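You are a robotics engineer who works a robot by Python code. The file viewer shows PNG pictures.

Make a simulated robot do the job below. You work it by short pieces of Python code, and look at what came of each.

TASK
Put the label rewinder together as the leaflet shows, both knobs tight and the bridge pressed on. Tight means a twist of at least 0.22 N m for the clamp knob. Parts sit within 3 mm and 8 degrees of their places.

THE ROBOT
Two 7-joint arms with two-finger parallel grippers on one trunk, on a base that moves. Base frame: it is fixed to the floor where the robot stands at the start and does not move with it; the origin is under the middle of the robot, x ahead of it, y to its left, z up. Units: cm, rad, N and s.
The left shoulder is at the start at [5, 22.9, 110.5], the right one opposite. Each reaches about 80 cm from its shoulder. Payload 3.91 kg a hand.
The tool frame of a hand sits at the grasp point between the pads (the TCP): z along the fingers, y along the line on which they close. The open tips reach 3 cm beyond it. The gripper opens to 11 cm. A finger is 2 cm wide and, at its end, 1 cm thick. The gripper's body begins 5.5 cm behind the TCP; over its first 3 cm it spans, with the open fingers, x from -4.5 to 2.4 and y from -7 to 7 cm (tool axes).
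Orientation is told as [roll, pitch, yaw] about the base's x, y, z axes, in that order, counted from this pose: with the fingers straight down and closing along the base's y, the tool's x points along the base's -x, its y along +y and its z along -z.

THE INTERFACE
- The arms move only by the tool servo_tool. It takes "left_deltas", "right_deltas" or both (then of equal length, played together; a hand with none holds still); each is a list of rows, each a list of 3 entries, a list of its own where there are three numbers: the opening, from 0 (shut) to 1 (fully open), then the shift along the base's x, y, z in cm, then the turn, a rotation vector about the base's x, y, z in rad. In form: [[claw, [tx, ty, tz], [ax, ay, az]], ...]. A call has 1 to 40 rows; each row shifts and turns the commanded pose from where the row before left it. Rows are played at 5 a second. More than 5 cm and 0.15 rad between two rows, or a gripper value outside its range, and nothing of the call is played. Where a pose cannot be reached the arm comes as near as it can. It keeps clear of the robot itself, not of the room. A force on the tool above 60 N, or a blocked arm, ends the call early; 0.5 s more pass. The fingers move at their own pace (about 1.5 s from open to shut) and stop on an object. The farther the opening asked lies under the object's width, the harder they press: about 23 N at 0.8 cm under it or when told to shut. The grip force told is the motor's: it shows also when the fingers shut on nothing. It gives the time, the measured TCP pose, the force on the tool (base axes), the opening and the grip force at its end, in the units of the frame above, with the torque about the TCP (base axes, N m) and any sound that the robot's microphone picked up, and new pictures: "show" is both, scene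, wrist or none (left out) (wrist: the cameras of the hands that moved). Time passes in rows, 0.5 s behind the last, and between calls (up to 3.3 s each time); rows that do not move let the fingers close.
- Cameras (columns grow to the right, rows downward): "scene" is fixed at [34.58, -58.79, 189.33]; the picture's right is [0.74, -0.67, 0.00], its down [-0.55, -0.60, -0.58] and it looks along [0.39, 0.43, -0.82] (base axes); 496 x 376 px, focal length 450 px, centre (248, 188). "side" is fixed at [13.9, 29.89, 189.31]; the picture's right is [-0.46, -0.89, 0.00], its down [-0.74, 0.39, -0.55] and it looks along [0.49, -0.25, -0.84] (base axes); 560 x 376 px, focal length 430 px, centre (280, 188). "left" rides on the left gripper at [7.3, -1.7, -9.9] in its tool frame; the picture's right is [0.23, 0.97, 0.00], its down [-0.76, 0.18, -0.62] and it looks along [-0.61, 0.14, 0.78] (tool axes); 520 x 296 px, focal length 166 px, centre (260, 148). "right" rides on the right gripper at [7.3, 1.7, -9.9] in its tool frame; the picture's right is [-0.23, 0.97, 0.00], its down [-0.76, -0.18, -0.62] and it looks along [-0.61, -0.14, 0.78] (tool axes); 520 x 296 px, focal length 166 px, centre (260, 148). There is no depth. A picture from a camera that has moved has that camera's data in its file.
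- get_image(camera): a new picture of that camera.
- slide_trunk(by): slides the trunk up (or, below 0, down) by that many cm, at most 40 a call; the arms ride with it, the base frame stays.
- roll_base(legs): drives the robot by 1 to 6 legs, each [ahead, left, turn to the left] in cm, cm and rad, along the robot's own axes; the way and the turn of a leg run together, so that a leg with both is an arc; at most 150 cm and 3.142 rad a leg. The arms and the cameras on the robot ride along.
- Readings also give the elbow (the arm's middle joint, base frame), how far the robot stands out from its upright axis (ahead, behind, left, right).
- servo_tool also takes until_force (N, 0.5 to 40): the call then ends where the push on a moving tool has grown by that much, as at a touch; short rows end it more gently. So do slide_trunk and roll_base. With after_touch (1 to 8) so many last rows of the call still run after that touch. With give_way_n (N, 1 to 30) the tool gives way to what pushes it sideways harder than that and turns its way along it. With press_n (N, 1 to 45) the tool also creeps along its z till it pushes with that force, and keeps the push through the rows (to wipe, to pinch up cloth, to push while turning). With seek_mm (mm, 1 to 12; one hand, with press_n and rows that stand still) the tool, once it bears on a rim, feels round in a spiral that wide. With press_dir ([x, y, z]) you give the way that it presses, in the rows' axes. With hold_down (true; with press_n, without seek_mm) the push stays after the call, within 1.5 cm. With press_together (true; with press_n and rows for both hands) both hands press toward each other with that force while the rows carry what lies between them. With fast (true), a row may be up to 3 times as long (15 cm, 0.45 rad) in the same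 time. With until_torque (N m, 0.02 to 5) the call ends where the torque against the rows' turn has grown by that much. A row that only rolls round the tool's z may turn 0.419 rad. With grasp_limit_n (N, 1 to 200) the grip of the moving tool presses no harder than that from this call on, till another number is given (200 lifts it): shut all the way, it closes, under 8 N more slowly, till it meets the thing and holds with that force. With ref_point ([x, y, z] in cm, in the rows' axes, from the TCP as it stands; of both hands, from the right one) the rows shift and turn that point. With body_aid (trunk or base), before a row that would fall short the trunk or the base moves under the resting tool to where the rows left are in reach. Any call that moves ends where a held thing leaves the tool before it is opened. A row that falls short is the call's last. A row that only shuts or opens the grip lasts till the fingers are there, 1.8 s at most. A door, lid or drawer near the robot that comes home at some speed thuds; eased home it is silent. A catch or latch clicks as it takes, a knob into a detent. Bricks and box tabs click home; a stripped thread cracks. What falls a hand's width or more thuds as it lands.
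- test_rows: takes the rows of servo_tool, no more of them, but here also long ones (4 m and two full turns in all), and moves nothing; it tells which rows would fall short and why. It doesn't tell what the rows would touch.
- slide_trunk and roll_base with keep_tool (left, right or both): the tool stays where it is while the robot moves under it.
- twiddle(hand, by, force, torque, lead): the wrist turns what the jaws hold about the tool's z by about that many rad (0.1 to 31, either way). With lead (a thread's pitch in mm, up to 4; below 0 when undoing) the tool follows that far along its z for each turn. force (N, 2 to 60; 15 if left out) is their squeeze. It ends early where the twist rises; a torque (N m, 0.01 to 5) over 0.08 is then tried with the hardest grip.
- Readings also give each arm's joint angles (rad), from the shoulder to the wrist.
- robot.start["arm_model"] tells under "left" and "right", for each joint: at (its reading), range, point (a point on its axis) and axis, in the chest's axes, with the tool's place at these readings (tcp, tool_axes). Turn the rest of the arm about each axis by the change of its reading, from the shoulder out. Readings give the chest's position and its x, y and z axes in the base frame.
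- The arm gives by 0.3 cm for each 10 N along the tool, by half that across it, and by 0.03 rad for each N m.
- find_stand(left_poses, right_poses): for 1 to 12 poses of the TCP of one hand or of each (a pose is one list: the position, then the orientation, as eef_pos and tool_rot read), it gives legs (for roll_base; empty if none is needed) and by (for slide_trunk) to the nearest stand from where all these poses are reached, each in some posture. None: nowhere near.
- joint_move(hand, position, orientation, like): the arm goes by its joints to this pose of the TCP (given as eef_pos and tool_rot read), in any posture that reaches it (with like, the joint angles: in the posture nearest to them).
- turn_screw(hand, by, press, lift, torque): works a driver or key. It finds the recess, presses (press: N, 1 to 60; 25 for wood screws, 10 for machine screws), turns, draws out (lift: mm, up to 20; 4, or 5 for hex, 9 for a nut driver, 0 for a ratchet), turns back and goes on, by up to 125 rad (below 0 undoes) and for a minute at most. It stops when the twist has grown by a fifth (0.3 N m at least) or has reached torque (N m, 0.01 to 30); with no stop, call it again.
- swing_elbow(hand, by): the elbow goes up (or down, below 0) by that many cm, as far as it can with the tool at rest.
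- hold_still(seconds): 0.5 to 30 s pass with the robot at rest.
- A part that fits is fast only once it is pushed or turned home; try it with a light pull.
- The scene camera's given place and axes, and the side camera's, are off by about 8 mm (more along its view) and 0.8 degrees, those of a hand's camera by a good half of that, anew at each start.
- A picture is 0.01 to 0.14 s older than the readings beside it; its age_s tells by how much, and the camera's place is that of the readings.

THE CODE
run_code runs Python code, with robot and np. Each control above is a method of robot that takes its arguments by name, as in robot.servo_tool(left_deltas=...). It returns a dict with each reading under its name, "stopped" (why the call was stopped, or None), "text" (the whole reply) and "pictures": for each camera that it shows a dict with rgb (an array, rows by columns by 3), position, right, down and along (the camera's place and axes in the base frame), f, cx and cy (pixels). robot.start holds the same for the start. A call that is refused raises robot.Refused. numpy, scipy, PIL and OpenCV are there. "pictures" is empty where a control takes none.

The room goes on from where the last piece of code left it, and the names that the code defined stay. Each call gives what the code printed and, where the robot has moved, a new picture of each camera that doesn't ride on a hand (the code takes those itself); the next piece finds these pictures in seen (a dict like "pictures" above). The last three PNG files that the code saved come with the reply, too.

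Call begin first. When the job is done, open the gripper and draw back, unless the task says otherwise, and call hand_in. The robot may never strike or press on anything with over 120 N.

Request:
begin()

```text
The code runs in /workdir/runs/start0.
time_s: 0.0
left_eef_pos: [39.42, 13.69, 117.01]
left_tool_rot: [-0.001, 0.001, 0.001]
left_wrist_force: [-0.3, 0.8, 0.8]
left_ft_torque: [0.03, 0.02, 0.03]
left_opening: 10.98
left_grip_force: 0.1
left_joint angles: [2.007, 0.59, -1.302, 1.681, -1.112, 2.011, -1.894]
left_elbow: [28.84, 38.51, 122.28]
right_eef_pos: [32.42, -13.81, 123.13]
right_tool_rot: [0.001, -0.001, 0.0]
right_wrist_force: [0.3, 0.0, -0.8]
right_ft_torque: [0.0, 0.01, -0.02]
right_opening: 11.01
right_grip_force: 0.0
right_joint angles: [2.292, 0.616, -1.391, 1.717, -0.836, 2.011, -1.813]
right_elbow: [24.51, -39.13, 128.25]
trunk travel left (down, up): [-32.5, 17.8]
robot x, y, heading: [-0.05, 0.11, 0.003]
stands out: [43.8, 29.5, 45.3, 45.7]
chest position: [-0.07, 0.04, 110.49]
chest axes: [[1.0, 0.0, 0.0], [0.0, 1.0, 0.0], [0.0, 0.0, 1.0]]
at 0 s; pictures: scene, side
```

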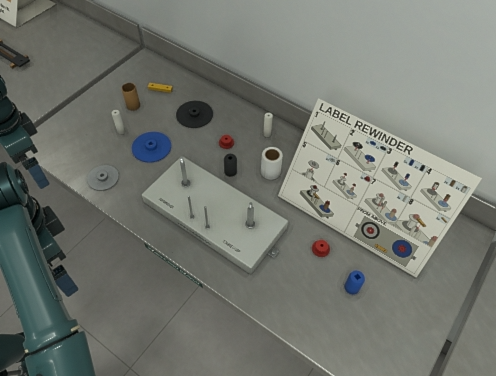

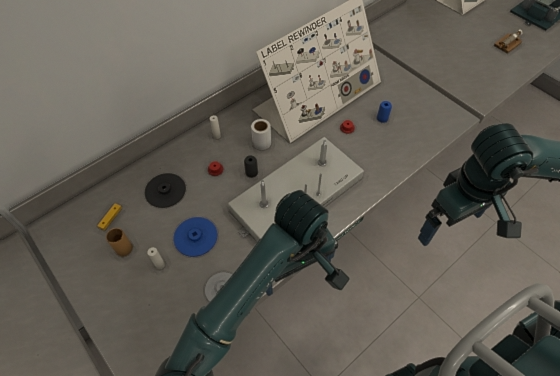

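```python
from PIL import Image
print(robot.start.keys())
print(robot.start['text'])
print(robot.start['arm_model'])
def save(p,name,scale=2,crop=None):
    im=Image.fromarray(np.asarray(p['rgb']).astype('uint8'))
    if crop: im=im.crop(crop)
    im=im.resize((int(im.width*scale),int(im.height*scale)),Image.LANCZOS)
    im.save(name)
r=robot.get_image(camera='scene'); print(r.keys())
P={}
for c in ['scene','side','left','right']:
    r=robot.get_image(camera=c); P[c]=r['pictures'][c]
    print(c,{k:v for k,v in P[c].items() if k!='rgb'})
save(P['scene'],'a.png',5,(270,90,490,290))
save(P['left'],'b.png',2)
save(P['right'],'c.png',2)
```

```text
dict_keys(['stopped', 'text', 'time_s', 'left_eef_pos', 'left_tool_rot', 'left_wrist_force', 'left_ft_torque', 'left_opening', 'left_grip_force', 'left_joint angles', 'left_elbow', 'right_eef_pos', 'right_tool_rot', 'right_wrist_force', 'right_ft_torque', 'right_opening', 'right_grip_force', 'right_joint angles', 'right_elbow', 'trunk travel left (down, up)', 'robot x, y, heading', 'stands out', 'chest position', 'chest axes', 'pictures', 'arm_model'])
time_s: 0.0
left_eef_pos: [39.42, 13.69, 117.01]
left_tool_rot: [-0.001, 0.001, 0.001]
left_wrist_force: [-0.3, 0.8, 0.8]
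left_ft_torque: [0.03, 0.02, 0.03]
left_opening: 10.98
left_grip_force: 0.1
left_joint angles: [2.007, 0.59, -1.302, 1.681, -1.112, 2.011, -1.894]
left_elbow: [28.84, 38.51, 122.28]
right_eef_pos: [32.42, -13.81, 123.13]
right_tool_rot: [0.001, -0.001, 0.0]
right_wrist_force: [0.3, 0.0, -0.8]
right_ft_torque: [0.0, 0.01, -0.02]
right_opening: 11.01
right_grip_force: 0.0
right_joint angles: [2.292, 0.616, -1.391, 1.717, -0.836, 2.011, -1.813]
right_elbow: [24.51, -39.13, 128.25]
trunk travel left (down, up): [-32.5, 17.8]
robot x, y, heading: [-0.05, 0.11, 0.003]
stands out: [43.8, 29.5, 45.3, 45.7]
chest position: [-0.07, 0.04, 110.49]
chest axes: [[1.0, 0.0, 0.0], [0.0, 1.0, 0.0], [0.0, 0.0, 1.0]]
{'left': {'at': [2.00748, 0.58957, -1.30219, 1.6811, -1.1123, 2.00992, -1.89438], 'range': [[-1.15192, 2.96706], [-0.40143, 2.56563], [-2.56563, 2.56563], [0.03491, 2.51327], [-2.86234, 2.86234], [-2.00713, 2.00713], [-3.00197, 3.00197]], 'point': [[5.0, 16.46, 0.0], [5.0, 22.9, 0.0], [12.0, 28.07, 3.27], [29.1, 38.53, 11.83], [33.44, 31.23, 16.72], [39.33, 13.73, 25.4], [39.33, 13.73, 19.9]], 'axis': [[0.0, -1.0, 0.0], [-0.4229, 0.0, 0.9062], [-0.7532, -0.556, -0.3515], [0.5415, -0.2206, -0.8113], [-0.2884, 0.8577, -0.4257], [0.9478, 0.3188, 0.0003], [-0.0004, 0.0005, 1.0]], 'slides': [False, False, False, False, False, False, False], 'tcp': [39.33, 13.72, 6.4], 'tool_axes': [[-1.0, -0.0008, -0.0004], [-0.0008, 1.0, -0.0005], [0.0004, -0.0005, -1.0]]}, 'right': {'at': [2.29109, 0.61662, -1.3912, 1.71775, -0.83566, 2.00992, -1.8127], 'range': [[-1.15192, 2.96706], [-0.40143, 2.56563], [-2.56563, 2.56563], [0.03491, 2.51327], [-2.86234, 2.86234], [-2.00713, 2.00713], [-3.00197, 3.00197]], 'point': [[5.0, -16.46, 0.0], [5.0, -22.9, 0.0], [10.7, -28.28, 5.0], [24.63, -39.22, 17.7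], [28.01, -31.7, 23.0], [32.43, -13.77, 31.68], [32.43, -13.77, 26.18]], 'axis': [[0.0, -1.0, 0.0], [0.6597, 0.0, -0.7516], [0.6131, -0.5784, 0.5381], [-0.7267, -0.1457, 0.6714], [0.2168, 0.8787, 0.4253], [-0.9709, 0.2396, 0.0], [0.0, 0.0002, -1.0]], 'slides': [False, False, False, False, False, False, False], 'tcp': [32.44, -13.77, 12.68], 'tool_axes': [[-1.0, 0.0, 0.0], [0.0, 1.0, 0.0002], [0.0, 0.0002, -1.0]]}}
dict_keys(['stopped', 'text', 'taken', 'pictures'])
scene {'position': array([ 34.58, -58.79, 189.33]), 'right': array([ 0.7393, -0.6734,  0.    ]), 'down': array([-0.5499, -0.6038, -0.5771]), 'along': array([ 0.3886,  0.4266, -0.8167]), 'f': 449.7, 'cx': 248.0, 'cy': 188.0, 'age_s': 0.051}
side {'position': array([ 13.9 ,  29.89, 189.31]), 'right': array([-0.4644, -0.8856,  0.    ]), 'down': array([-0.7403,  0.3882, -0.5488]), 'along': array([ 0.4861, -0.2548, -0.8359]), 'f': 429.6, 'cx': 280.0, 'cy': 188.0, 'age_s': 0.052}
left {'position': array([ 31.95,  11.98, 126.74]), 'right': array([-2.265e-01,  9.740e-01,  1.000e-04]), 'down': array([0.7617, 0.177 , 0.6233]), 'along': array([ 0.607 ,  0.1413, -0.7821]), 'f': 166.2, 'cx': 260.0, 'cy': 148.0, 'age_s': 0.037}
right {'position': array([ 24.99, -12.09, 133.02]), 'right': array([ 2.283e-01,  9.735e-01, -2.000e-04]), 'down': array([ 0.7603, -0.1782,  0.6246]), 'along': array([ 0.6081, -0.1429, -0.781 ]), 'f': 166.2, 'cx': 260.0, 'cy': 148.0, 'age_s': 0.029}
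at 0 s; pictures: a.png, b.png, c.png
```

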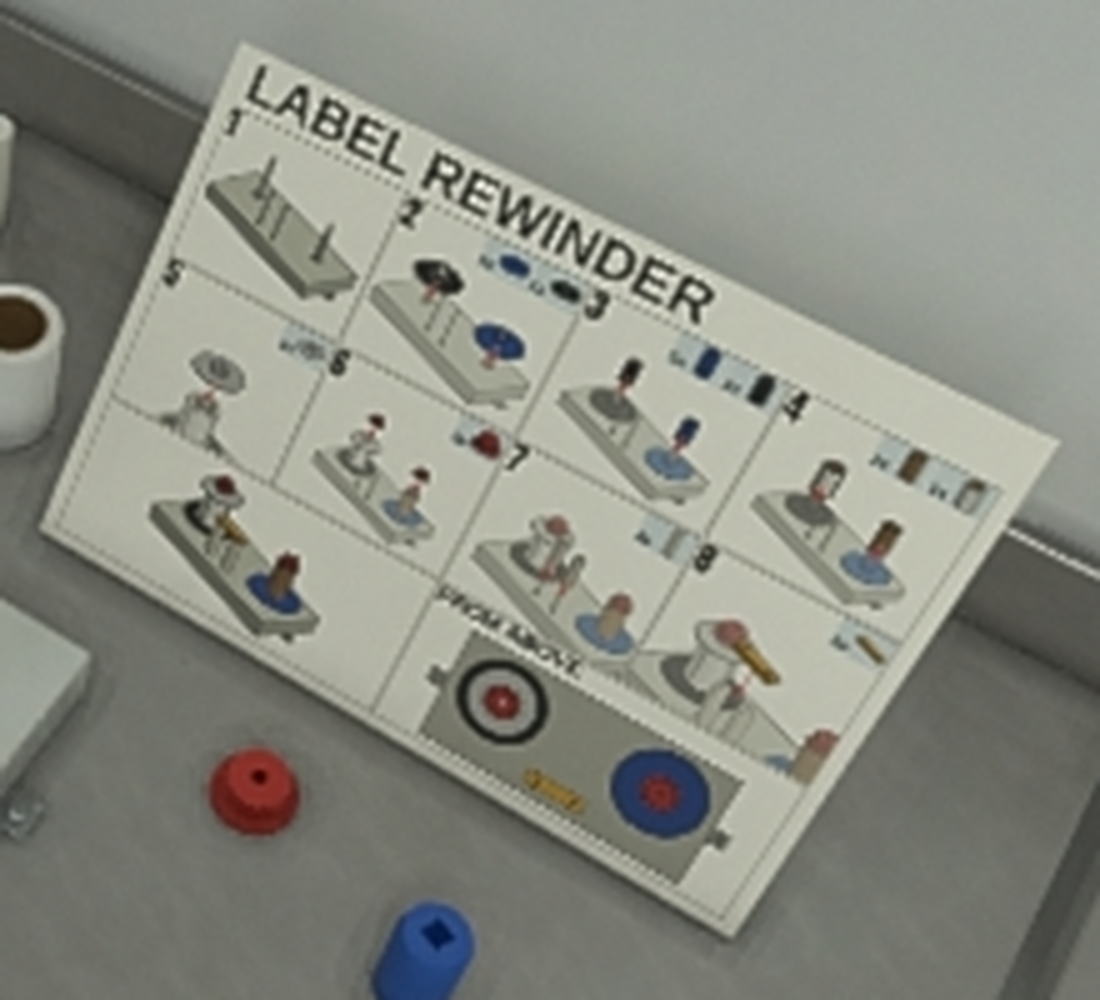

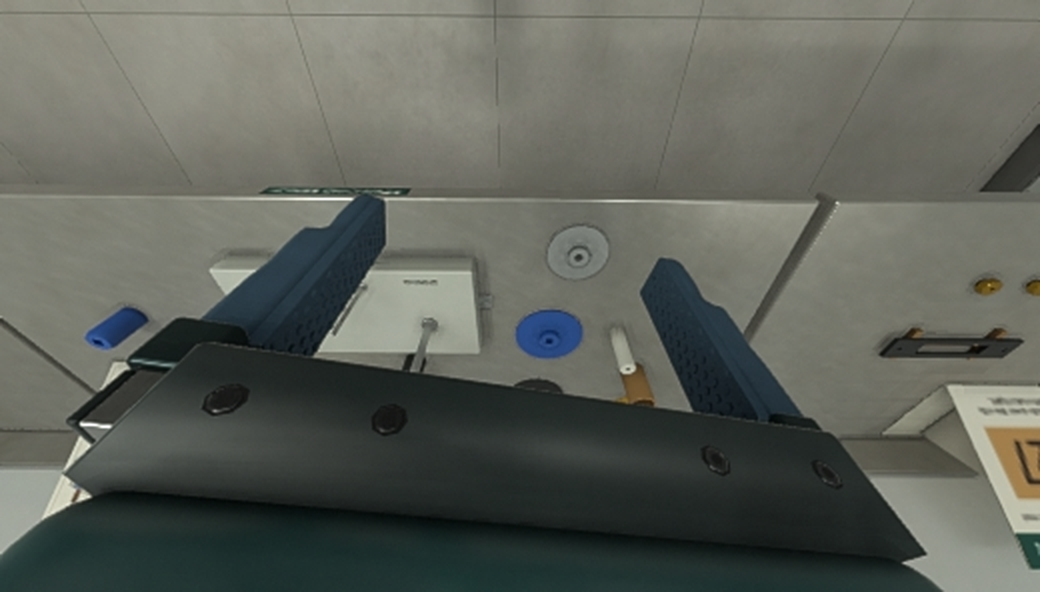

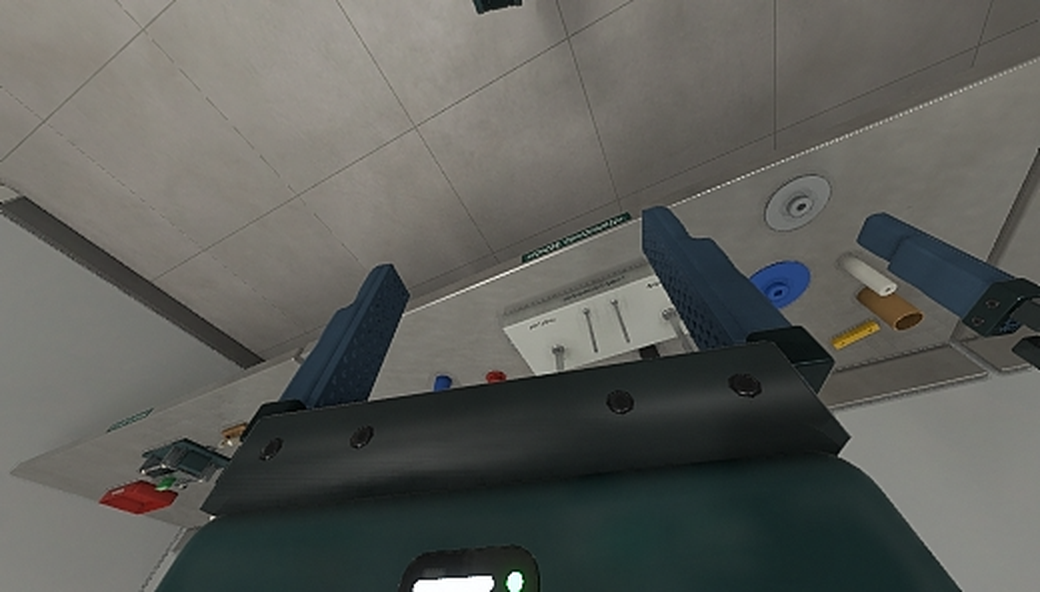

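```python
save(P['scene'],'a.png',5,(75,70,305,280))
save(P['side'],'b.png',4,(85,95,405,320))
save(P['side'],'c.png',7,(250,0,400,150))
```

```text
at 0 s; pictures: a.png, b.png, c.png
```

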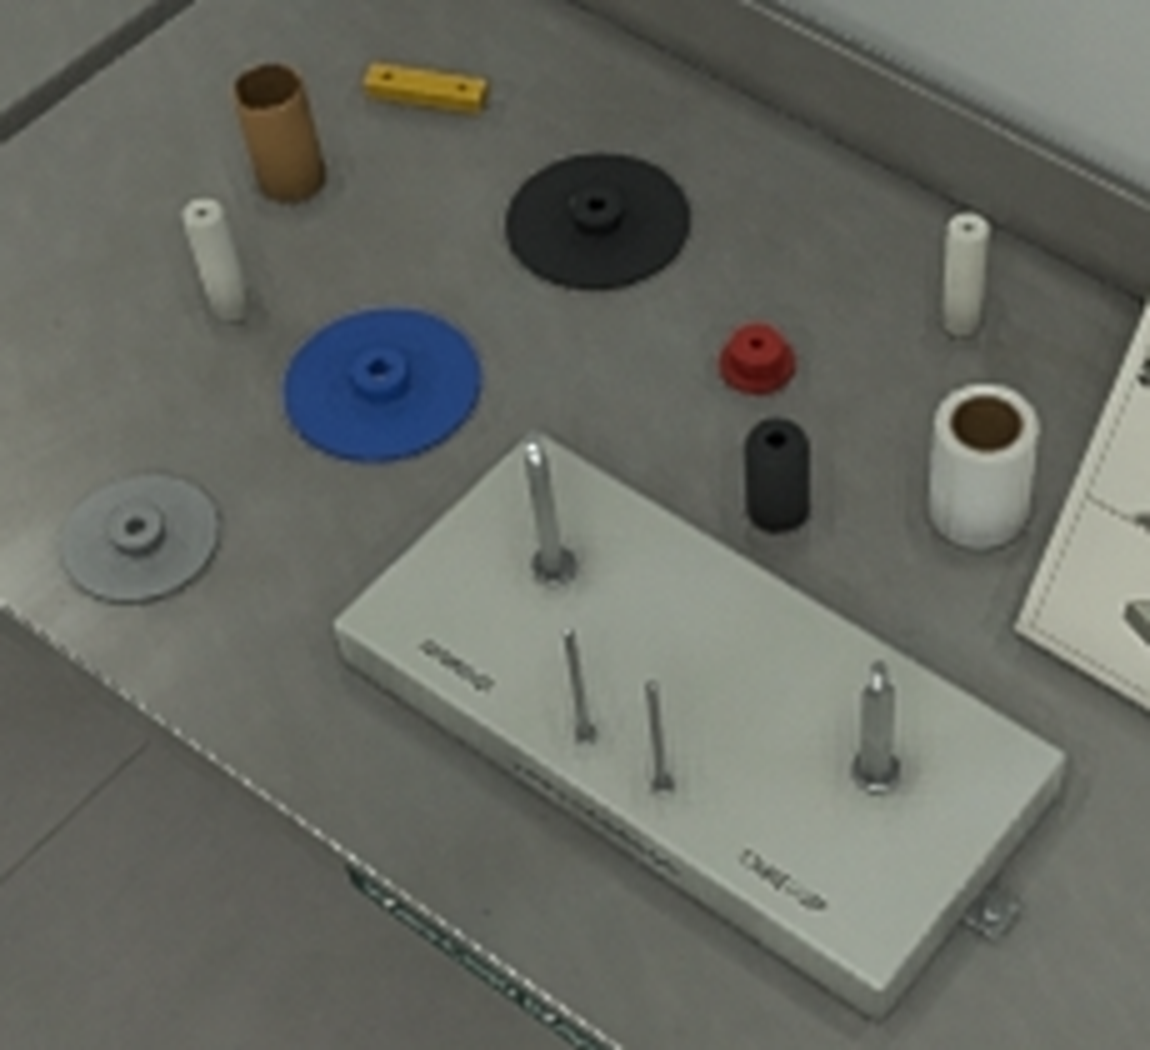

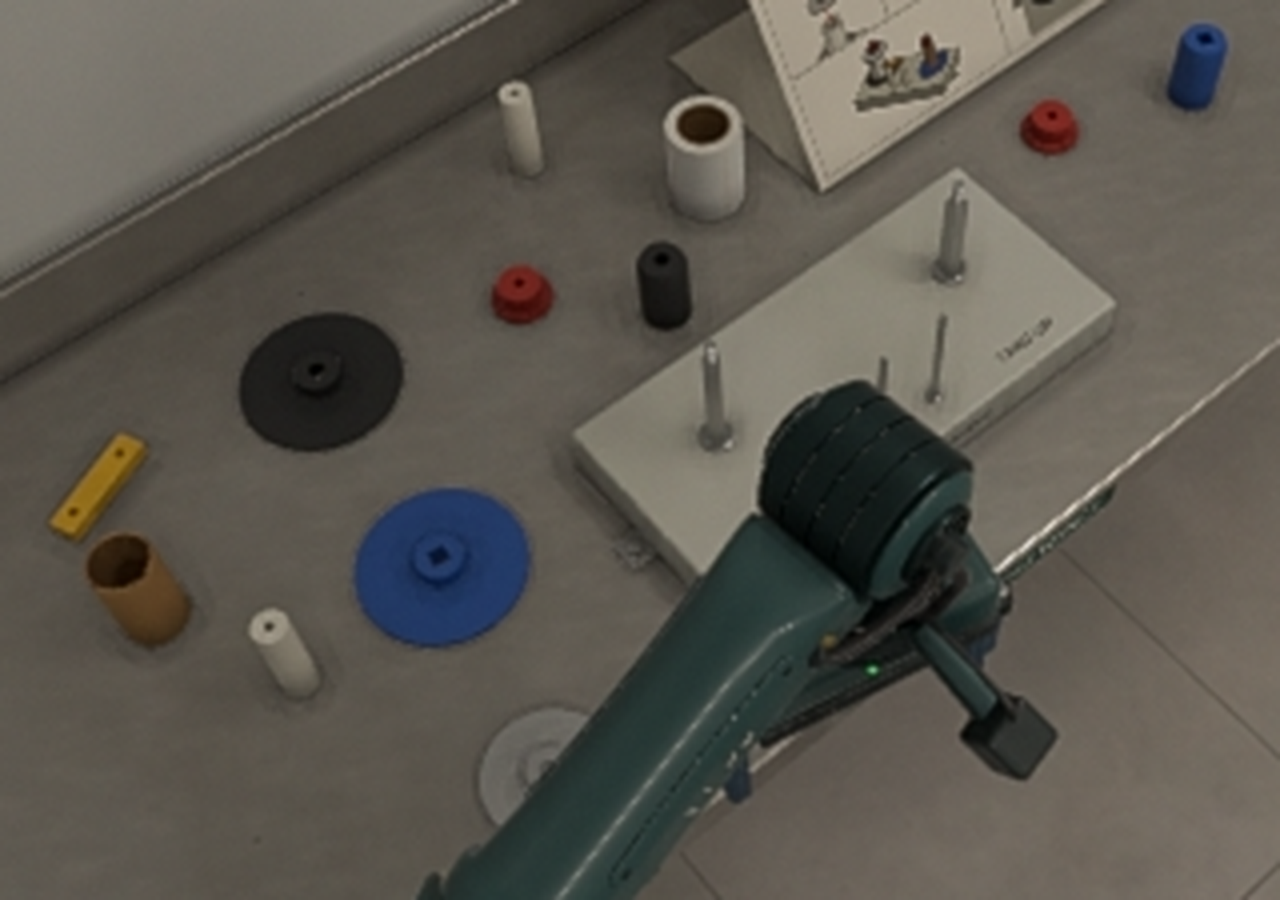

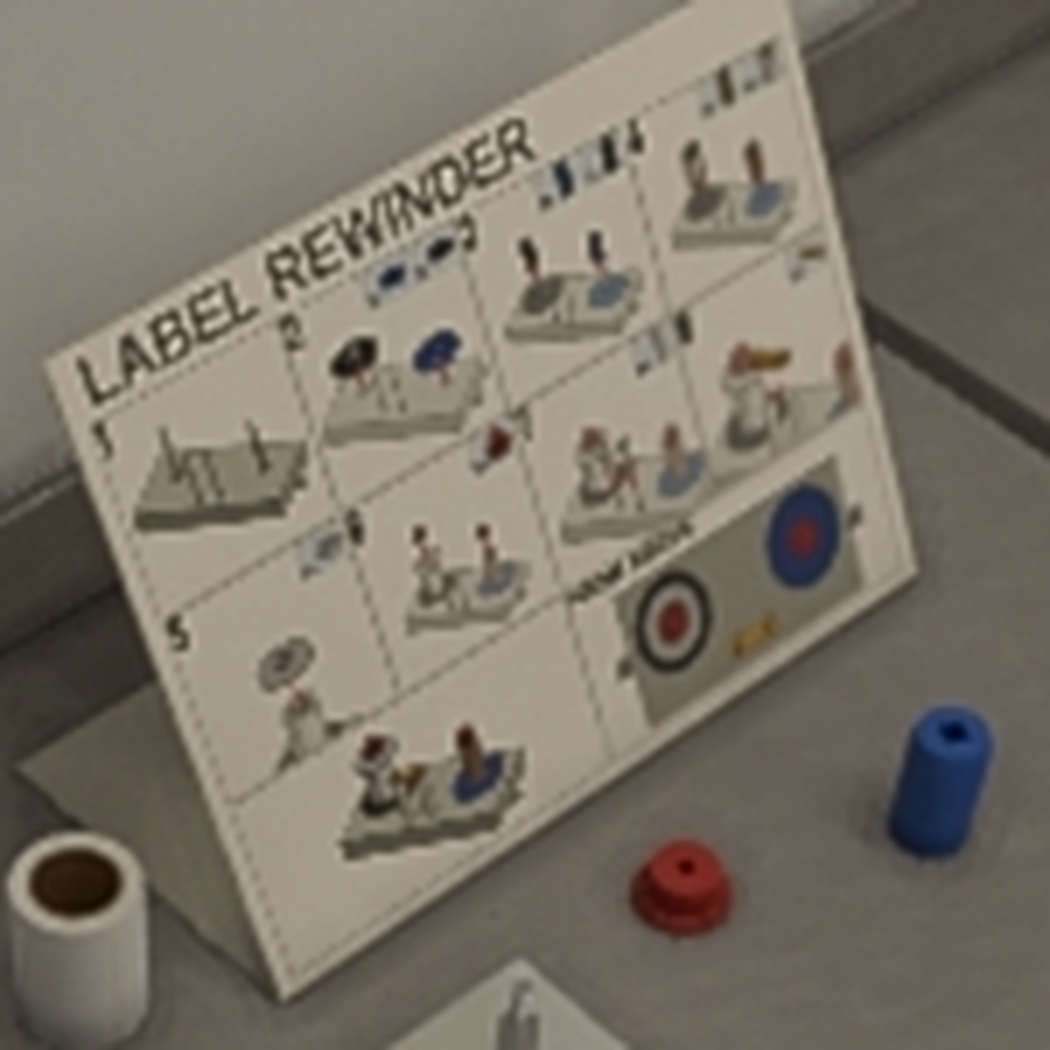

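```python
def ray(p,u,v):
    d=np.array(p['along'])+np.array(p['right'])*(u-p['cx'])/p['f']+np.array(p['down'])*(v-p['cy'])/p['f']
    return np.array(p['position'],float),d/np.linalg.norm(d)
def tri(obs):
    A=np.zeros((3,3));b=np.zeros(3);rs=[]
    for p,u,v in obs:
        o,d=ray(p,u,v);M=np.eye(3)-np.outer(d,d);A+=M;b+=M@o;rs.append((o,M))
    x=np.linalg.solve(A,b)
    return x,[round(float(np.linalg.norm(M@(x-o))),2) for o,M in rs]
def proj(p,X):
    d=np.array(X)-np.array(p['position']);z=d@np.array(p['along'])
    return np.stack([p['cx']+p['f']*(d@np.array(p['right']))/z,p['cy']+p['f']*(d@np.array(p['down']))/z],-1)
def onz(p,u,v,z):
    o,d=ray(p,u,v);return o+d*(z-o[2])/d[2]
np.set_printoptions(precision=3,suppress=True)
pts={'core_top':((269,86),(120,558)),'bridge_h1':((387,76),(73,512)),'bridge_h2':((462,88),(119,453)),
'blackdisc':((596,205),(316,369)),'bluedisc':((379,367),(439,555)),'roller1':((202,212),(269,627)),'roller2':((968,227),(515,93)),
'knob1':((756,344),(519,283)),'blackhub':((776,439),(661,259)),'roll':((986,423),(703,123)),'unw_tip':((533,440),(710,345)),'unw_base':((554,565),(716,436)),
'tu_tip':((879,665),(958,184)),'tu_base':((876,770),(949,269)),'pin2_tip':((653,683),(943,316)),'pin2_base':((662,782),(934,396)),'pin1_tip':((569,631),(883,358)),
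'cornerFL':((538,430),(573,435)),'cornerFR':((1066,758),(958,168)),'cornerNR':((880,990),(1115,303)),'bluedisc_c':((383,385),(443,567)),'blackdisc_c':((598,220),(321,381))}
C={}
for k,(a,b) in pts.items():
    C[k],e=tri([(P['scene'],75+a[0]/5,70+a[1]/5),(P['side'],85+b[0]/4,95+b[1]/4)]);print(k,C[k],e)
pts={'knob2':((259,777),(686,866)),'bluehub':((437,934),(954,733)),'leafBL':((40,528),(283,1001)),'leafBR':((733,940),(917,570)),'leafTL':((243,42),(45,363))}
for k,(a,b) in pts.items():
    C[k],e=tri([(P['scene'],270+a[0]/5,90+a[1]/5),(P['side'],250+b[0]/7,b[1]/7)]);print(k,C[k],e)
print(onz(P['scene'],75+136/5,70+526/5,C['bluedisc'][2]))
for u,v in [(0,605),(620,1048)]: print(onz(P['scene'],75+u/5,70+v/5,C['leafBL'][2]))
```

```text
core_top [77.615 43.768 93.436] [0.97, 0.97]
bridge_h1 [87.05  46.614 86.608] [1.0, 1.0]
bridge_h2 [90.217 42.54  86.44 ] [0.93, 0.93]
blackdisc [90.118 27.998 86.703] [0.75, 0.75]
bluedisc [71.828 25.717 87.219] [0.82, 0.82]
roller1 [68.497 36.977 93.849] [0.95, 0.95]
roller2 [101.981   6.53   93.049] [0.52, 0.52]
knob1 [89.955 12.159 87.071] [0.59, 0.59]
blackhub [83.903  3.101 91.411] [0.5, 0.5]
roll [92.66  -4.721 92.871] [0.36, 0.36]
unw_tip [ 70.166   5.721 100.262] [0.57, 0.57]
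unw_base [69.999  5.777 89.525] [0.58, 0.58]
tu_tip [ 74.75  -15.436  98.94 ] [0.34, 0.34]
tu_base [ 74.544 -15.516  89.462] [0.32, 0.32]
pin2_tip [65.956 -8.95  98.893] [0.47, 0.47]
pin2_base [65.676 -8.878 89.769] [0.5, 0.5]
pin1_tip [64.855 -3.898 98.949] [0.44, 0.44]
cornerFL [75.208 14.268 88.896] [0.79, 0.79]
cornerFR [ 82.706 -21.31   88.821] [0.2, 0.2]
cornerNR [ 66.51  -24.604  89.198] [0.27, 0.27]
bluedisc_c [71.78  25.744 85.58 ] [0.82, 0.82]
blackdisc_c [90.068 28.008 85.307] [0.82, 0.82]
knob2 [ 84.855 -31.434  87.3  ] [0.11, 0.11]
bluehub [ 82.891 -43.709  91.543] [0.01, 0.01]
leafBL [ 87.939 -12.339  85.626] [0.39, 0.39]
leafBR [ 96.566 -52.819  85.774] [0.22, 0.22]
leafTL [103.223  -9.383 110.462] [0.3, 0.3]
[55.577 25.692 87.219]
[47.284 27.357 85.626]
[ 56.34  -16.943  85.626]
at 0 s; pictures: none, as the robot has not moved
```

```python
def fs(**k):
    try:
        r=robot.find_stand(**k);print(r['text'])
    except robot.Refused as e: print('ref',e)
fs(left_poses=[[102,6.5,92,0,0,0.2]])
fs(left_poses=[[102,6.5,92,0,-0.7,0.2]])
fs(left_poses=[[90,28,88,0,0,0.2],[70,5.7,105,0,0,0.2],[70,5.7,92,0,0,0.2]])
fs(left_poses=[[88.6,44.6,88,0,0,0.2]])
fs(left_poses=[[70,5.7,105,0,0,0.2],[74.6,-15.5,105,0,0,0.2],[74.6,-15.5,92,0,0,0.2]])
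save(P['scene'],'a.png',2.5)
save(P['side'],'b.png',2.2)
```

```text
legs: [[30.0, 0.0, 0.0], [0.0, 0.0, -1.047]]
by: 0.0
legs: [[37.5, -7.5, 0.0]]
by: 0.0
legs: [[37.5, -7.5, 0.0]]
by: 0.0
legs: [[30.0, 15.0, 0.0], [0.0, 0.0, -0.262]]
by: 0.0
legs: [[30.0, -15.0, 0.0]]
by: 0.0
at 0 s; pictures: scene, side, a.png, b.png
```

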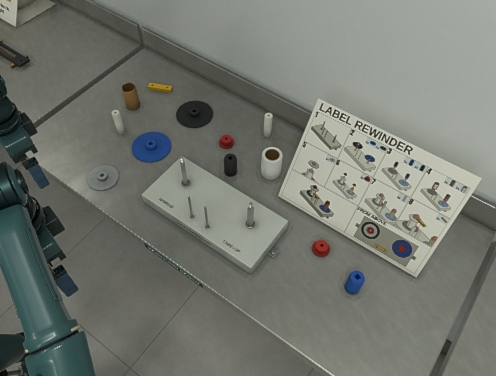

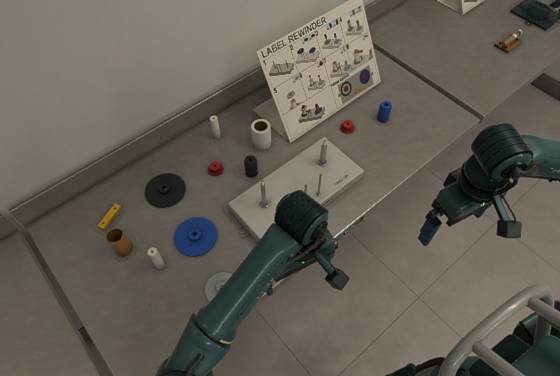

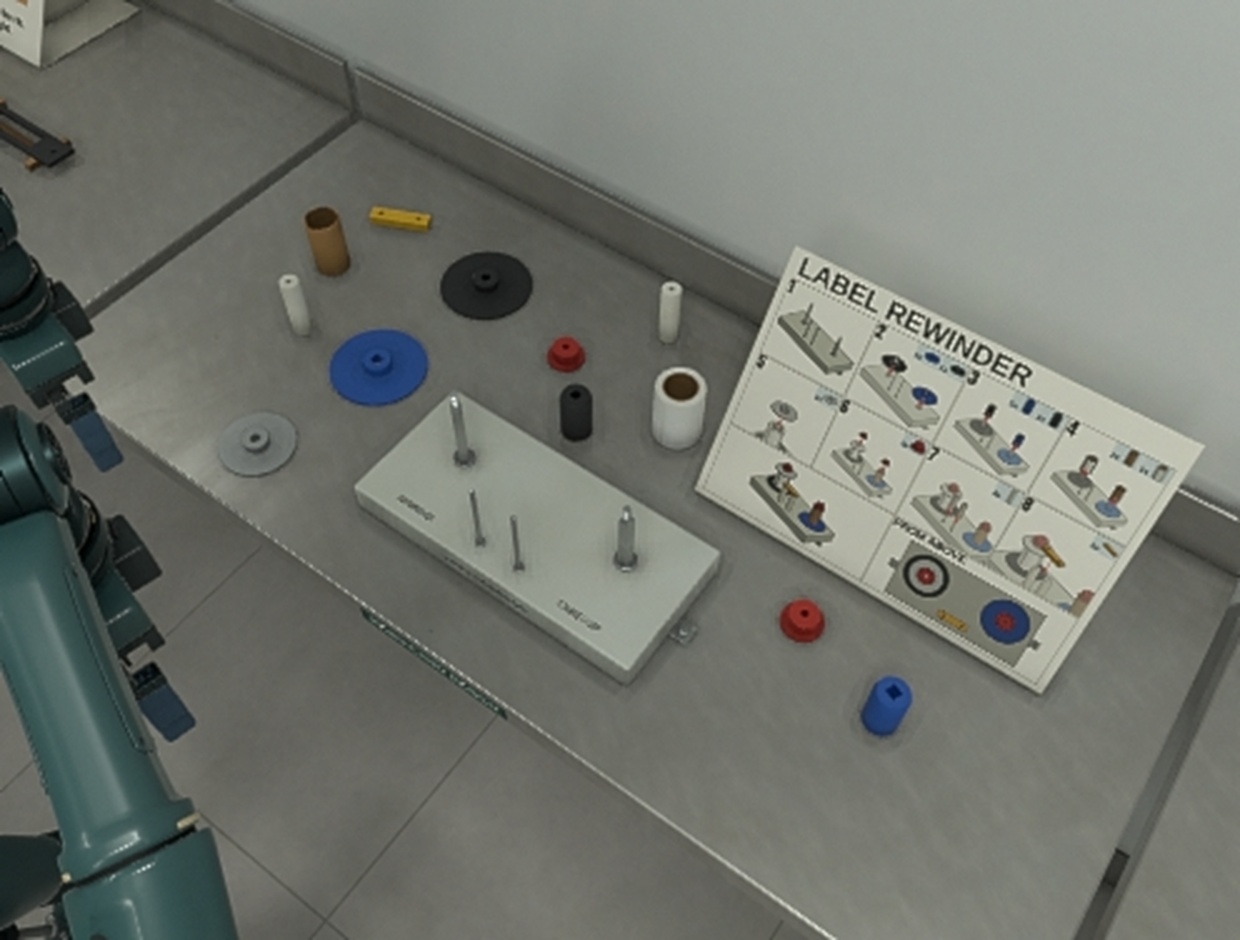

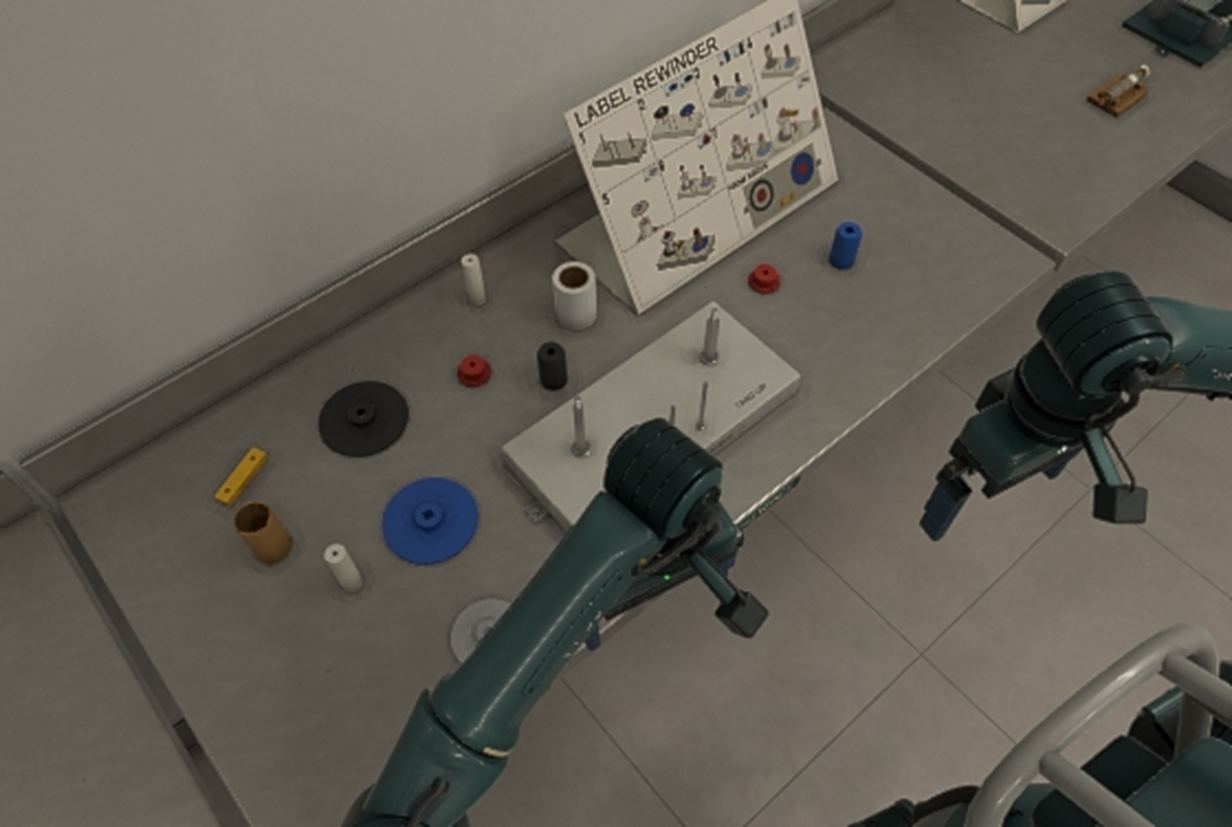

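```python
from scipy.spatial.transform import Rotation as Rot
import cv2, pickle, time
R0=np.diag([-1.,1,-1])
def RR(rpy): return Rot.from_euler('xyz',rpy).as_matrix()@R0
def rpy(R): return Rot.from_matrix(R@R0).as_euler('xyz')
S=dict(robot.start); GRIP={'left':1.0,'right':1.0}
def upd(r):
    global S
    for k,v in r.items():
        if k not in('pictures',): S[k]=v
    return r
def pos(h): return np.array(S[h+'_eef_pos'],float)
def ori(h): return RR(S[h+'_tool_rot'])
def brief(h,r=None):
    r=r or S
    print(h,'t',r.get('time_s'),'pos',r[h+'_eef_pos'],'rot',r[h+'_tool_rot'],'F',r[h+'_wrist_force'],'T',r[h+'_ft_torque'],'open',r[h+'_opening'],'gf',r[h+'_grip_force'],'stop',r['stopped'])
    ex=[l for l in r['text'].split('\n') if not any(l.startswith(k) for k in ['time_s','left_','right_','trunk travel','robot x','stands out','chest'])]
    if ex: print('   ',' | '.join(ex))
def mkrows(h,p=None,R=None,g=None,step=3.0,astep=0.12,p0=None,Rs=None):
    p0=pos(h) if p0 is None else p0; Rs=ori(h) if Rs is None else Rs
    dp=np.zeros(3) if p is None else np.array(p,float)-p0
    if R is not None and np.array(R).shape==(3,): R=RR(R)
    dr=np.zeros(3) if R is None else Rot.from_matrix(R@Rs.T).as_rotvec()
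    n=max(1,int(np.ceil(np.linalg.norm(dp)/step)),int(np.ceil(np.linalg.norm(dr)/astep)))
    g=GRIP[h] if g is None else g
    return [[float(g),(dp/n).tolist(),(dr/n).tolist()] for _ in range(n)]
def servo(h,rows,quiet=False,**k):
    r=upd(robot.servo_tool(**{h+'_deltas':rows},**k)); GRIP[h]=rows[-1][0]
    if not quiet or r['stopped']: brief(h,r)
    return r
def test(h,rows):
    r=robot.test_rows(**{h+'_deltas':rows}); return r['text']
def go(h,p=None,R=None,g=None,step=3.0,astep=0.12,quiet=False,**k):
    rows=mkrows(h,p,R,g,step,astep)
    while rows:
        r=servo(h,rows[:40],quiet=quiet,**k); rows=rows[40:]
        if r['stopped']: break
    return r
def pic(c):
    return robot.get_image(camera=c)['pictures'][c]
rows=[[1,[0,0,0],[0,0,-0.14]]]*22
print(test('right',rows))
rows=[[1,[0,0,0],[0,0,0.14]]]*22
print(test('right',rows))
```

```text
every row is in reach
right hand would fall short: row 9, 10, 11, 12, 13, 14, 15, 16, 17, 18, 19, 20, 21, 22 (row 9: joint 6, 7 at its end (1 is at the shoulder); short by 0.1 cm and 0.052 rad; another posture of the arm reaches the last pose; with body_aid the robot looks for a place from which the rows are in reach)
at 0 s; pictures: scene, side
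```

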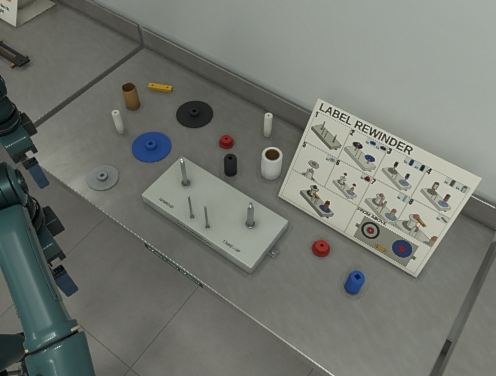

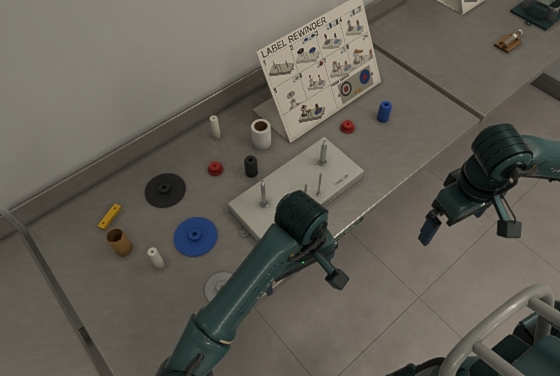

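```python
go('right',[36,-22,115],[0,0,-1.57])
p=pic('right');save(p,'a.png',2);PA=p
go('right',[36,-22,115],[0,0,-2.6])
p=pic('right');save(p,'b.png',2);PB=p
print(S['right_joint angles'])
```

```text
right t 3.2 pos [36.17, -21.95, 114.94] rot [-0.003, 0.001, -1.577] F [0.2, 0.2, 0.5] T [0.02, 0.0, 0.01] open 11.01 gf 0.1 stop None
    right joints allow a turn about the tool's z of: [3.84, -2.443]
right t 5.5 pos [35.95, -22.02, 115.09] rot [-0.001, 0.001, -2.599] F [-1.3, -0.2, 0.5] T [-0.02, 0.02, -0.02] open 11.01 gf 0.0 stop None
    right joints allow a turn about the tool's z of: [2.793, -3.491]
[2.623, 0.833, -2.08, 1.892, -0.85, 1.691, 0.379]
at 5 s; pictures: scene, side, a.png, b.png
```

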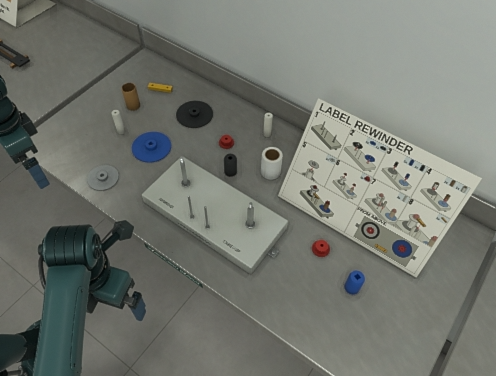

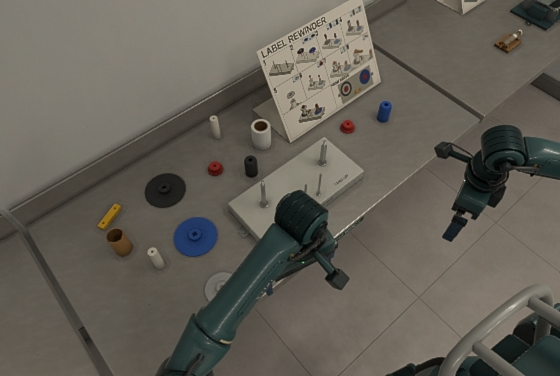

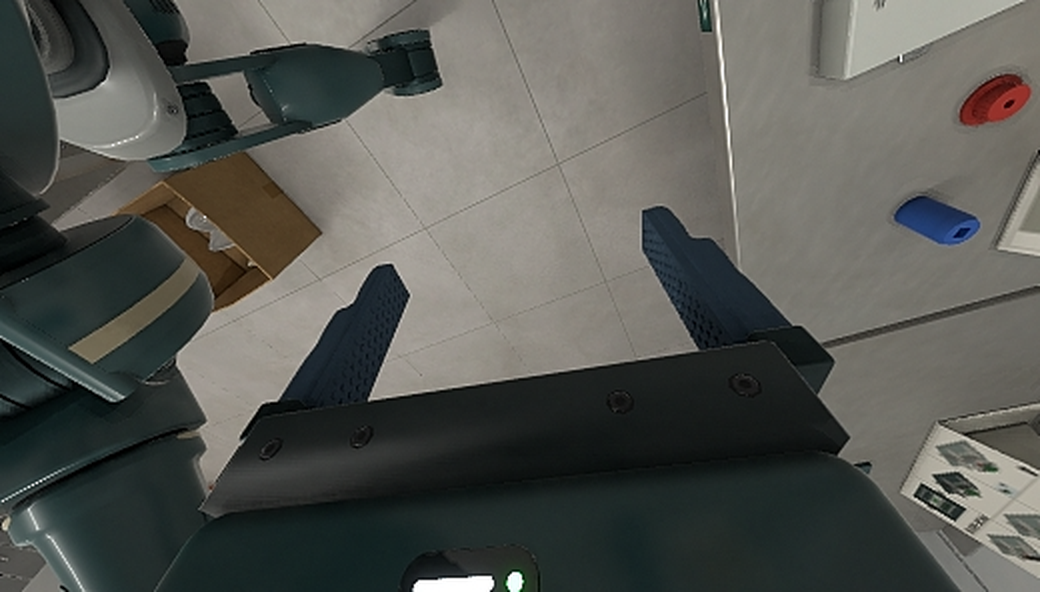

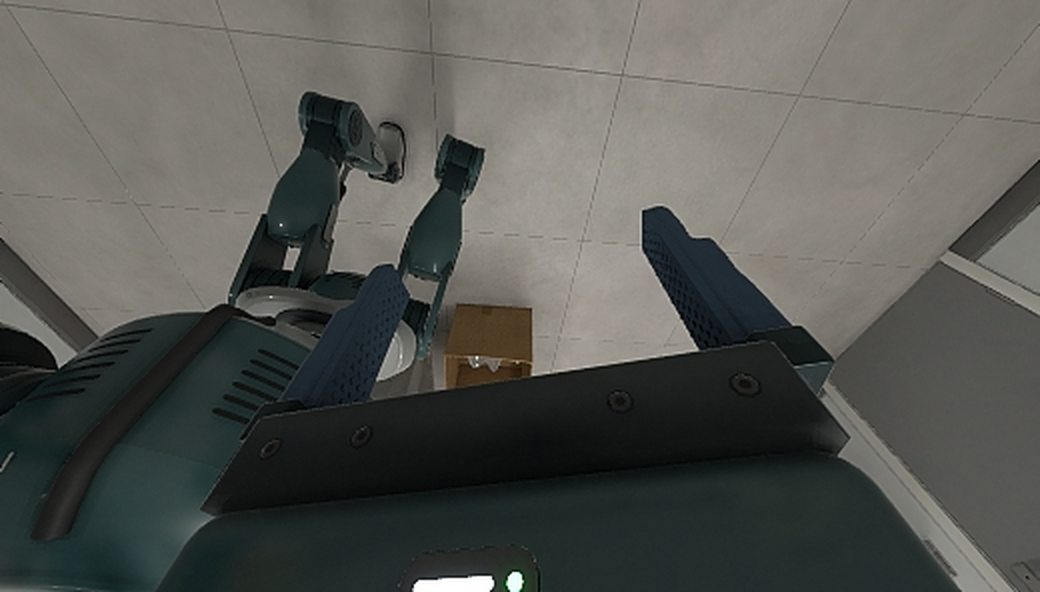

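```python
print('knee R',tri([(PA,410/2,62/2),(PB,461/2,160/2)]))
print('pelvis?',tri([(PA,170/2,110/2),(PB,400/2,345/2)]))
go('right',[34,-26,105],[0,0,-1.3])
go('right',[34,-30,92],[0,0,0])
rows=mkrows('right',[38,-32,74],[0,-0.6,0.2]);print(test('right',rows))
go('right',[38,-32,74],[0,-0.6,0.2])
p=pic('right');PC=p
Image.fromarray(p['rgb'][::-1,::-1]).resize((1040,592),Image.LANCZOS).save('a.png')
```

```text
knee R (array([ 13.929, -13.615,  38.347]), [0.54, 0.54])
pelvis? (array([  8.319, -13.668,  94.724]), [1.13, 1.13])
right t 8.1 pos [33.81, -26.03, 105.04] rot [0.004, 0.0, -1.293] F [0.4, -0.4, 0.5] T [-0.01, 0.01, 0.04] open 11.01 gf 0.1 stop None
    right joints allow a turn about the tool's z of: [4.014, -2.094]
right t 10.8 pos [34.2, -29.98, 91.82] rot [-0.001, -0.003, 0.001] F [0.2, -0.2, -0.1] T [-0.02, -0.02, 0.01] open 11.01 gf 0.0 stop None
    right joints allow a turn about the tool's z of: [5.236, -0.698]
every row is in reach
right t 12.9 pos [37.77, -32.01, 74.09] rot [0.004, -0.599, 0.195] F [0.8, 0.4, 0.6] T [-0.02, -0.02, 0.02] open 11.01 gf 0.1 stop None
    right joints allow a turn about the tool's z of: [5.061, -1.047]
at 13 s; pictures: scene, side, a.png
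```

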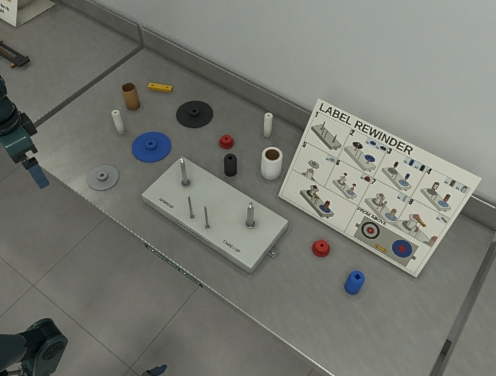

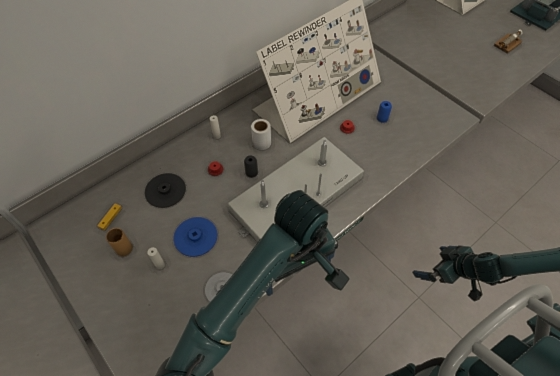

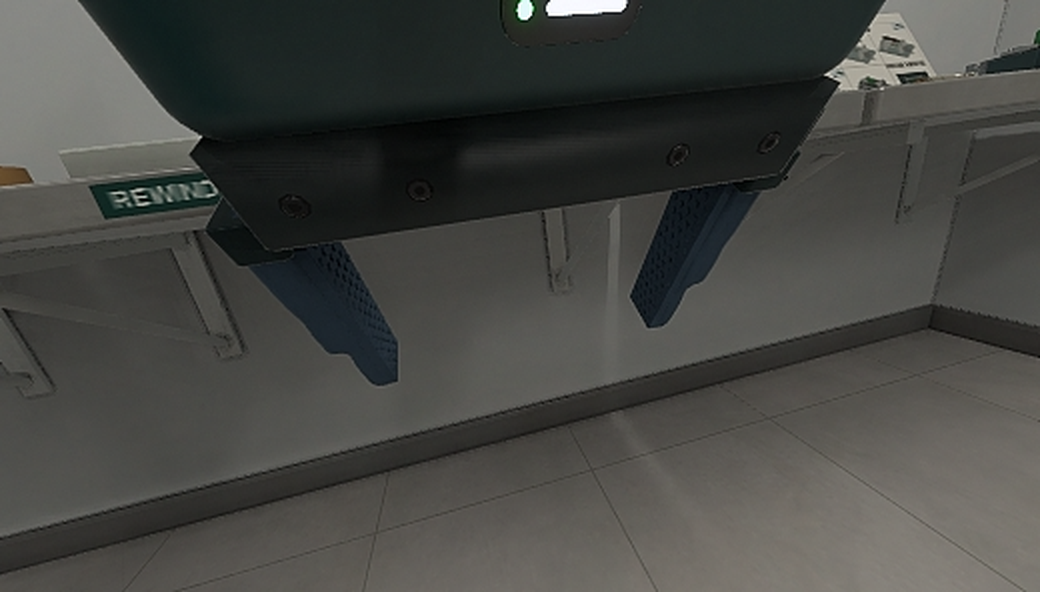

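```python
go('right',[34,-30,92],[0,0,0],quiet=True)
go('right',[34,-24,112],[0,0,0])
r=upd(robot.slide_trunk(by=8));print(r['text'])
r=upd(robot.roll_base(legs=[[0,0,0.2],[26,-22,0]],until_force=10));print(r['text'])
```

```text
right t 16.9 pos [34.24, -24.02, 112.18] rot [-0.005, 0.0, -0.006] F [-0.4, -0.1, 0.7] T [-0.02, -0.02, -0.07] open 11.01 gf 0.2 stop None
    right joints allow a turn about the tool's z of: [5.411, -0.873]
time_s: 18.4
left_eef_pos: [39.39, 13.76, 124.79]
left_tool_rot: [-0.001, 0.001, 0.003]
left_wrist_force: [1.2, 0.2, -0.1]
left_ft_torque: [0.0, 0.02, 0.01]
left_opening: 10.98
left_grip_force: 0.1
left_joint angles: [2.005, 0.59, -1.3, 1.681, -1.114, 2.011, -1.894]
left_elbow: [29.21, 38.51, 129.94]
right_eef_pos: [34.2, -24.18, 120.22]
right_tool_rot: [-0.005, 0.002, -0.006]
right_wrist_force: [-0.3, -0.7, -0.6]
right_ft_torque: [0.01, -0.03, -0.02]
right_opening: 11.01
right_grip_force: 0.1
right_joint angles: [2.183, 1.018, -1.564, 2.023, -1.033, 1.894, -2.042]
right_elbow: [19.68, -48.42, 128.47]
trunk travel left (down, up): [-40.5, 9.8]
robot x, y, heading: [-0.05, 0.11, 0.003]
stands out: [43.9, 29.5, 45.3, 54.3]
chest position: [0.08, 0.16, 118.4]
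chest axes: [[1.0, 0.0, -0.0003], [0.0, 1.0, 0.0], [0.0003, 0.0, 1.0]]
time_s: 27.6
left_eef_pos: [65.62, 4.83, 124.8]
left_tool_rot: [0.002, 0.001, 0.203]
left_wrist_force: [0.1, 0.1, 0.2]
left_ft_torque: [0.02, 0.02, 0.01]
left_opening: 10.98
left_grip_force: 0.0
left_joint angles: [2.007, 0.588, -1.3, 1.681, -1.114, 2.012, -1.894]
left_elbow: [50.49, 27.16, 130.27]
right_eef_pos: [68.09, -33.3, 120.26]
right_tool_rot: [-0.004, 0.002, 0.198]
right_wrist_force: [-0.2, 0.2, 0.6]
right_ft_torque: [0.01, 0.04, -0.01]
right_opening: 11.01
right_grip_force: 0.1
right_joint angles: [2.183, 1.018, -1.564, 2.021, -1.033, 1.895, -2.044]
right_elbow: [58.87, -59.85, 128.76]
trunk travel left (down, up): [-40.5, 9.8]
robot x, y, heading: [29.88, -16.2, 0.201]
stands out: [43.9, 29.5, 45.3, 54.3]
chest position: [29.83, -16.5, 118.5]
chest axes: [[0.9797, 0.2003, -0.0004], [-0.2003, 0.9797, 0.0], [0.0003, 0.0001, 1.0]]
at 28 s; pictures: scene, side
```

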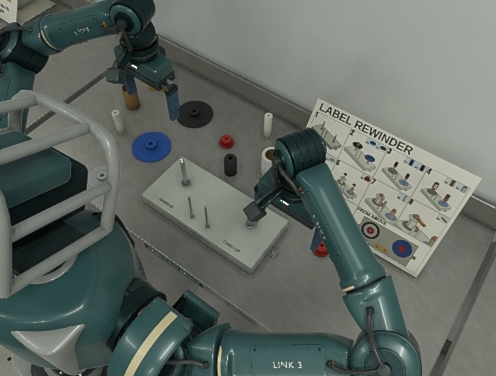

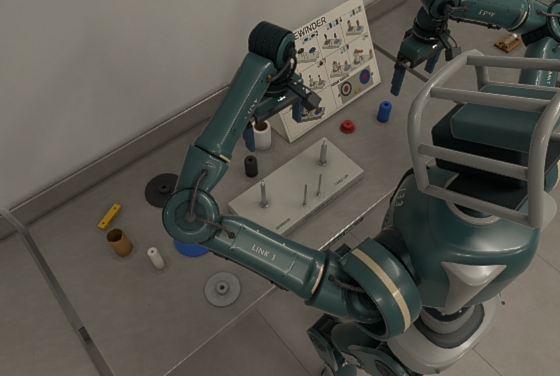

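```python
TH=0.2
U=np.array([np.cos(TH),np.sin(TH),0]);V=np.array([-np.sin(TH),np.cos(TH),0]);Z=np.array([0,0,1.])
def B(u,v,z): return u*U+v*V+z*Z
def toB(p): return np.array([p@U,p@V,p[2]])
for k in C: print(k,toB(C[k]).round(1),end='; ')
print()
def planeview(p,O,ex,ey,w,h,s):
    xs,ys=np.meshgrid((np.arange(int(w*s))+.5)/s,(np.arange(int(h*s))+.5)/s)
    X=O+xs[...,None]*ex+ys[...,None]*ey
    uv=proj(p,X).astype('float32')-0.5
    return cv2.remap(np.ascontiguousarray(p['rgb']),uv[...,0],uv[...,1],cv2.INTER_LANCZOS4)
lex=C['leafBR']-C['leafBL'];lex/=np.linalg.norm(lex);ley=C['leafBL']-C['leafTL'];ley/=np.linalg.norm(ley)
LP=[]
def flip(p,name,s=2): Image.fromarray(p['rgb'][::-1,::-1]).resize((520*s,296*s),Image.LANCZOS).save(name)
go('right',B(80,-45,112),[0,-0.3,0.3])
p=pic('right');LP.append(p);flip(p,'a.png')
Image.fromarray(planeview(p,C['leafTL']-lex-ley,lex,ley,44,32,25)).save('b.png')
```

```text
core_top [84.8 27.5 93.4]; bridge_h1 [94.6 28.4 86.6]; bridge_h2 [96.9 23.8 86.4]; blackdisc [93.9  9.5 86.7]; bluedisc [75.5 10.9 87.2]; roller1 [74.5 22.6 93.8]; roller2 [101.2 -13.9  93. ]; knob1 [90.6 -6.  87.1]; blackhub [ 82.8 -13.6  91.4]; roll [ 89.9 -23.   92.9]; unw_tip [ 69.9  -8.3 100.3]; unw_base [69.8 -8.2 89.5]; tu_tip [ 70.2 -30.   98.9]; tu_base [ 70.  -30.   89.5]; pin2_tip [ 62.9 -21.9  98.9]; pin2_base [ 62.6 -21.7  89.8]; pin1_tip [ 62.8 -16.7  98.9]; cornerFL [76.5 -1.  88.9]; cornerFR [ 76.8 -37.3  88.8]; cornerNR [ 60.3 -37.3  89.2]; bluedisc_c [75.5 11.  85.6]; blackdisc_c [93.8  9.6 85.3]; knob2 [ 76.9 -47.7  87.3]; bluehub [ 72.6 -59.3  91.5]; leafBL [ 83.7 -29.6  85.6]; leafBR [ 84.1 -71.   85.8]; leafTL [ 99.3 -29.7 110.5]; 
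right t 29.7 pos [87.27, -28.26, 112.07] rot [-0.005, -0.297, 0.301] F [-0.1, -0.2, -0.7] T [0.0, -0.04, -0.04] open 11.01 gf 0.0 stop None
    right joints allow a turn about the tool's z of: [5.411, -0.524]
at 30 s; pictures: scene, side, a.png, b.png
```

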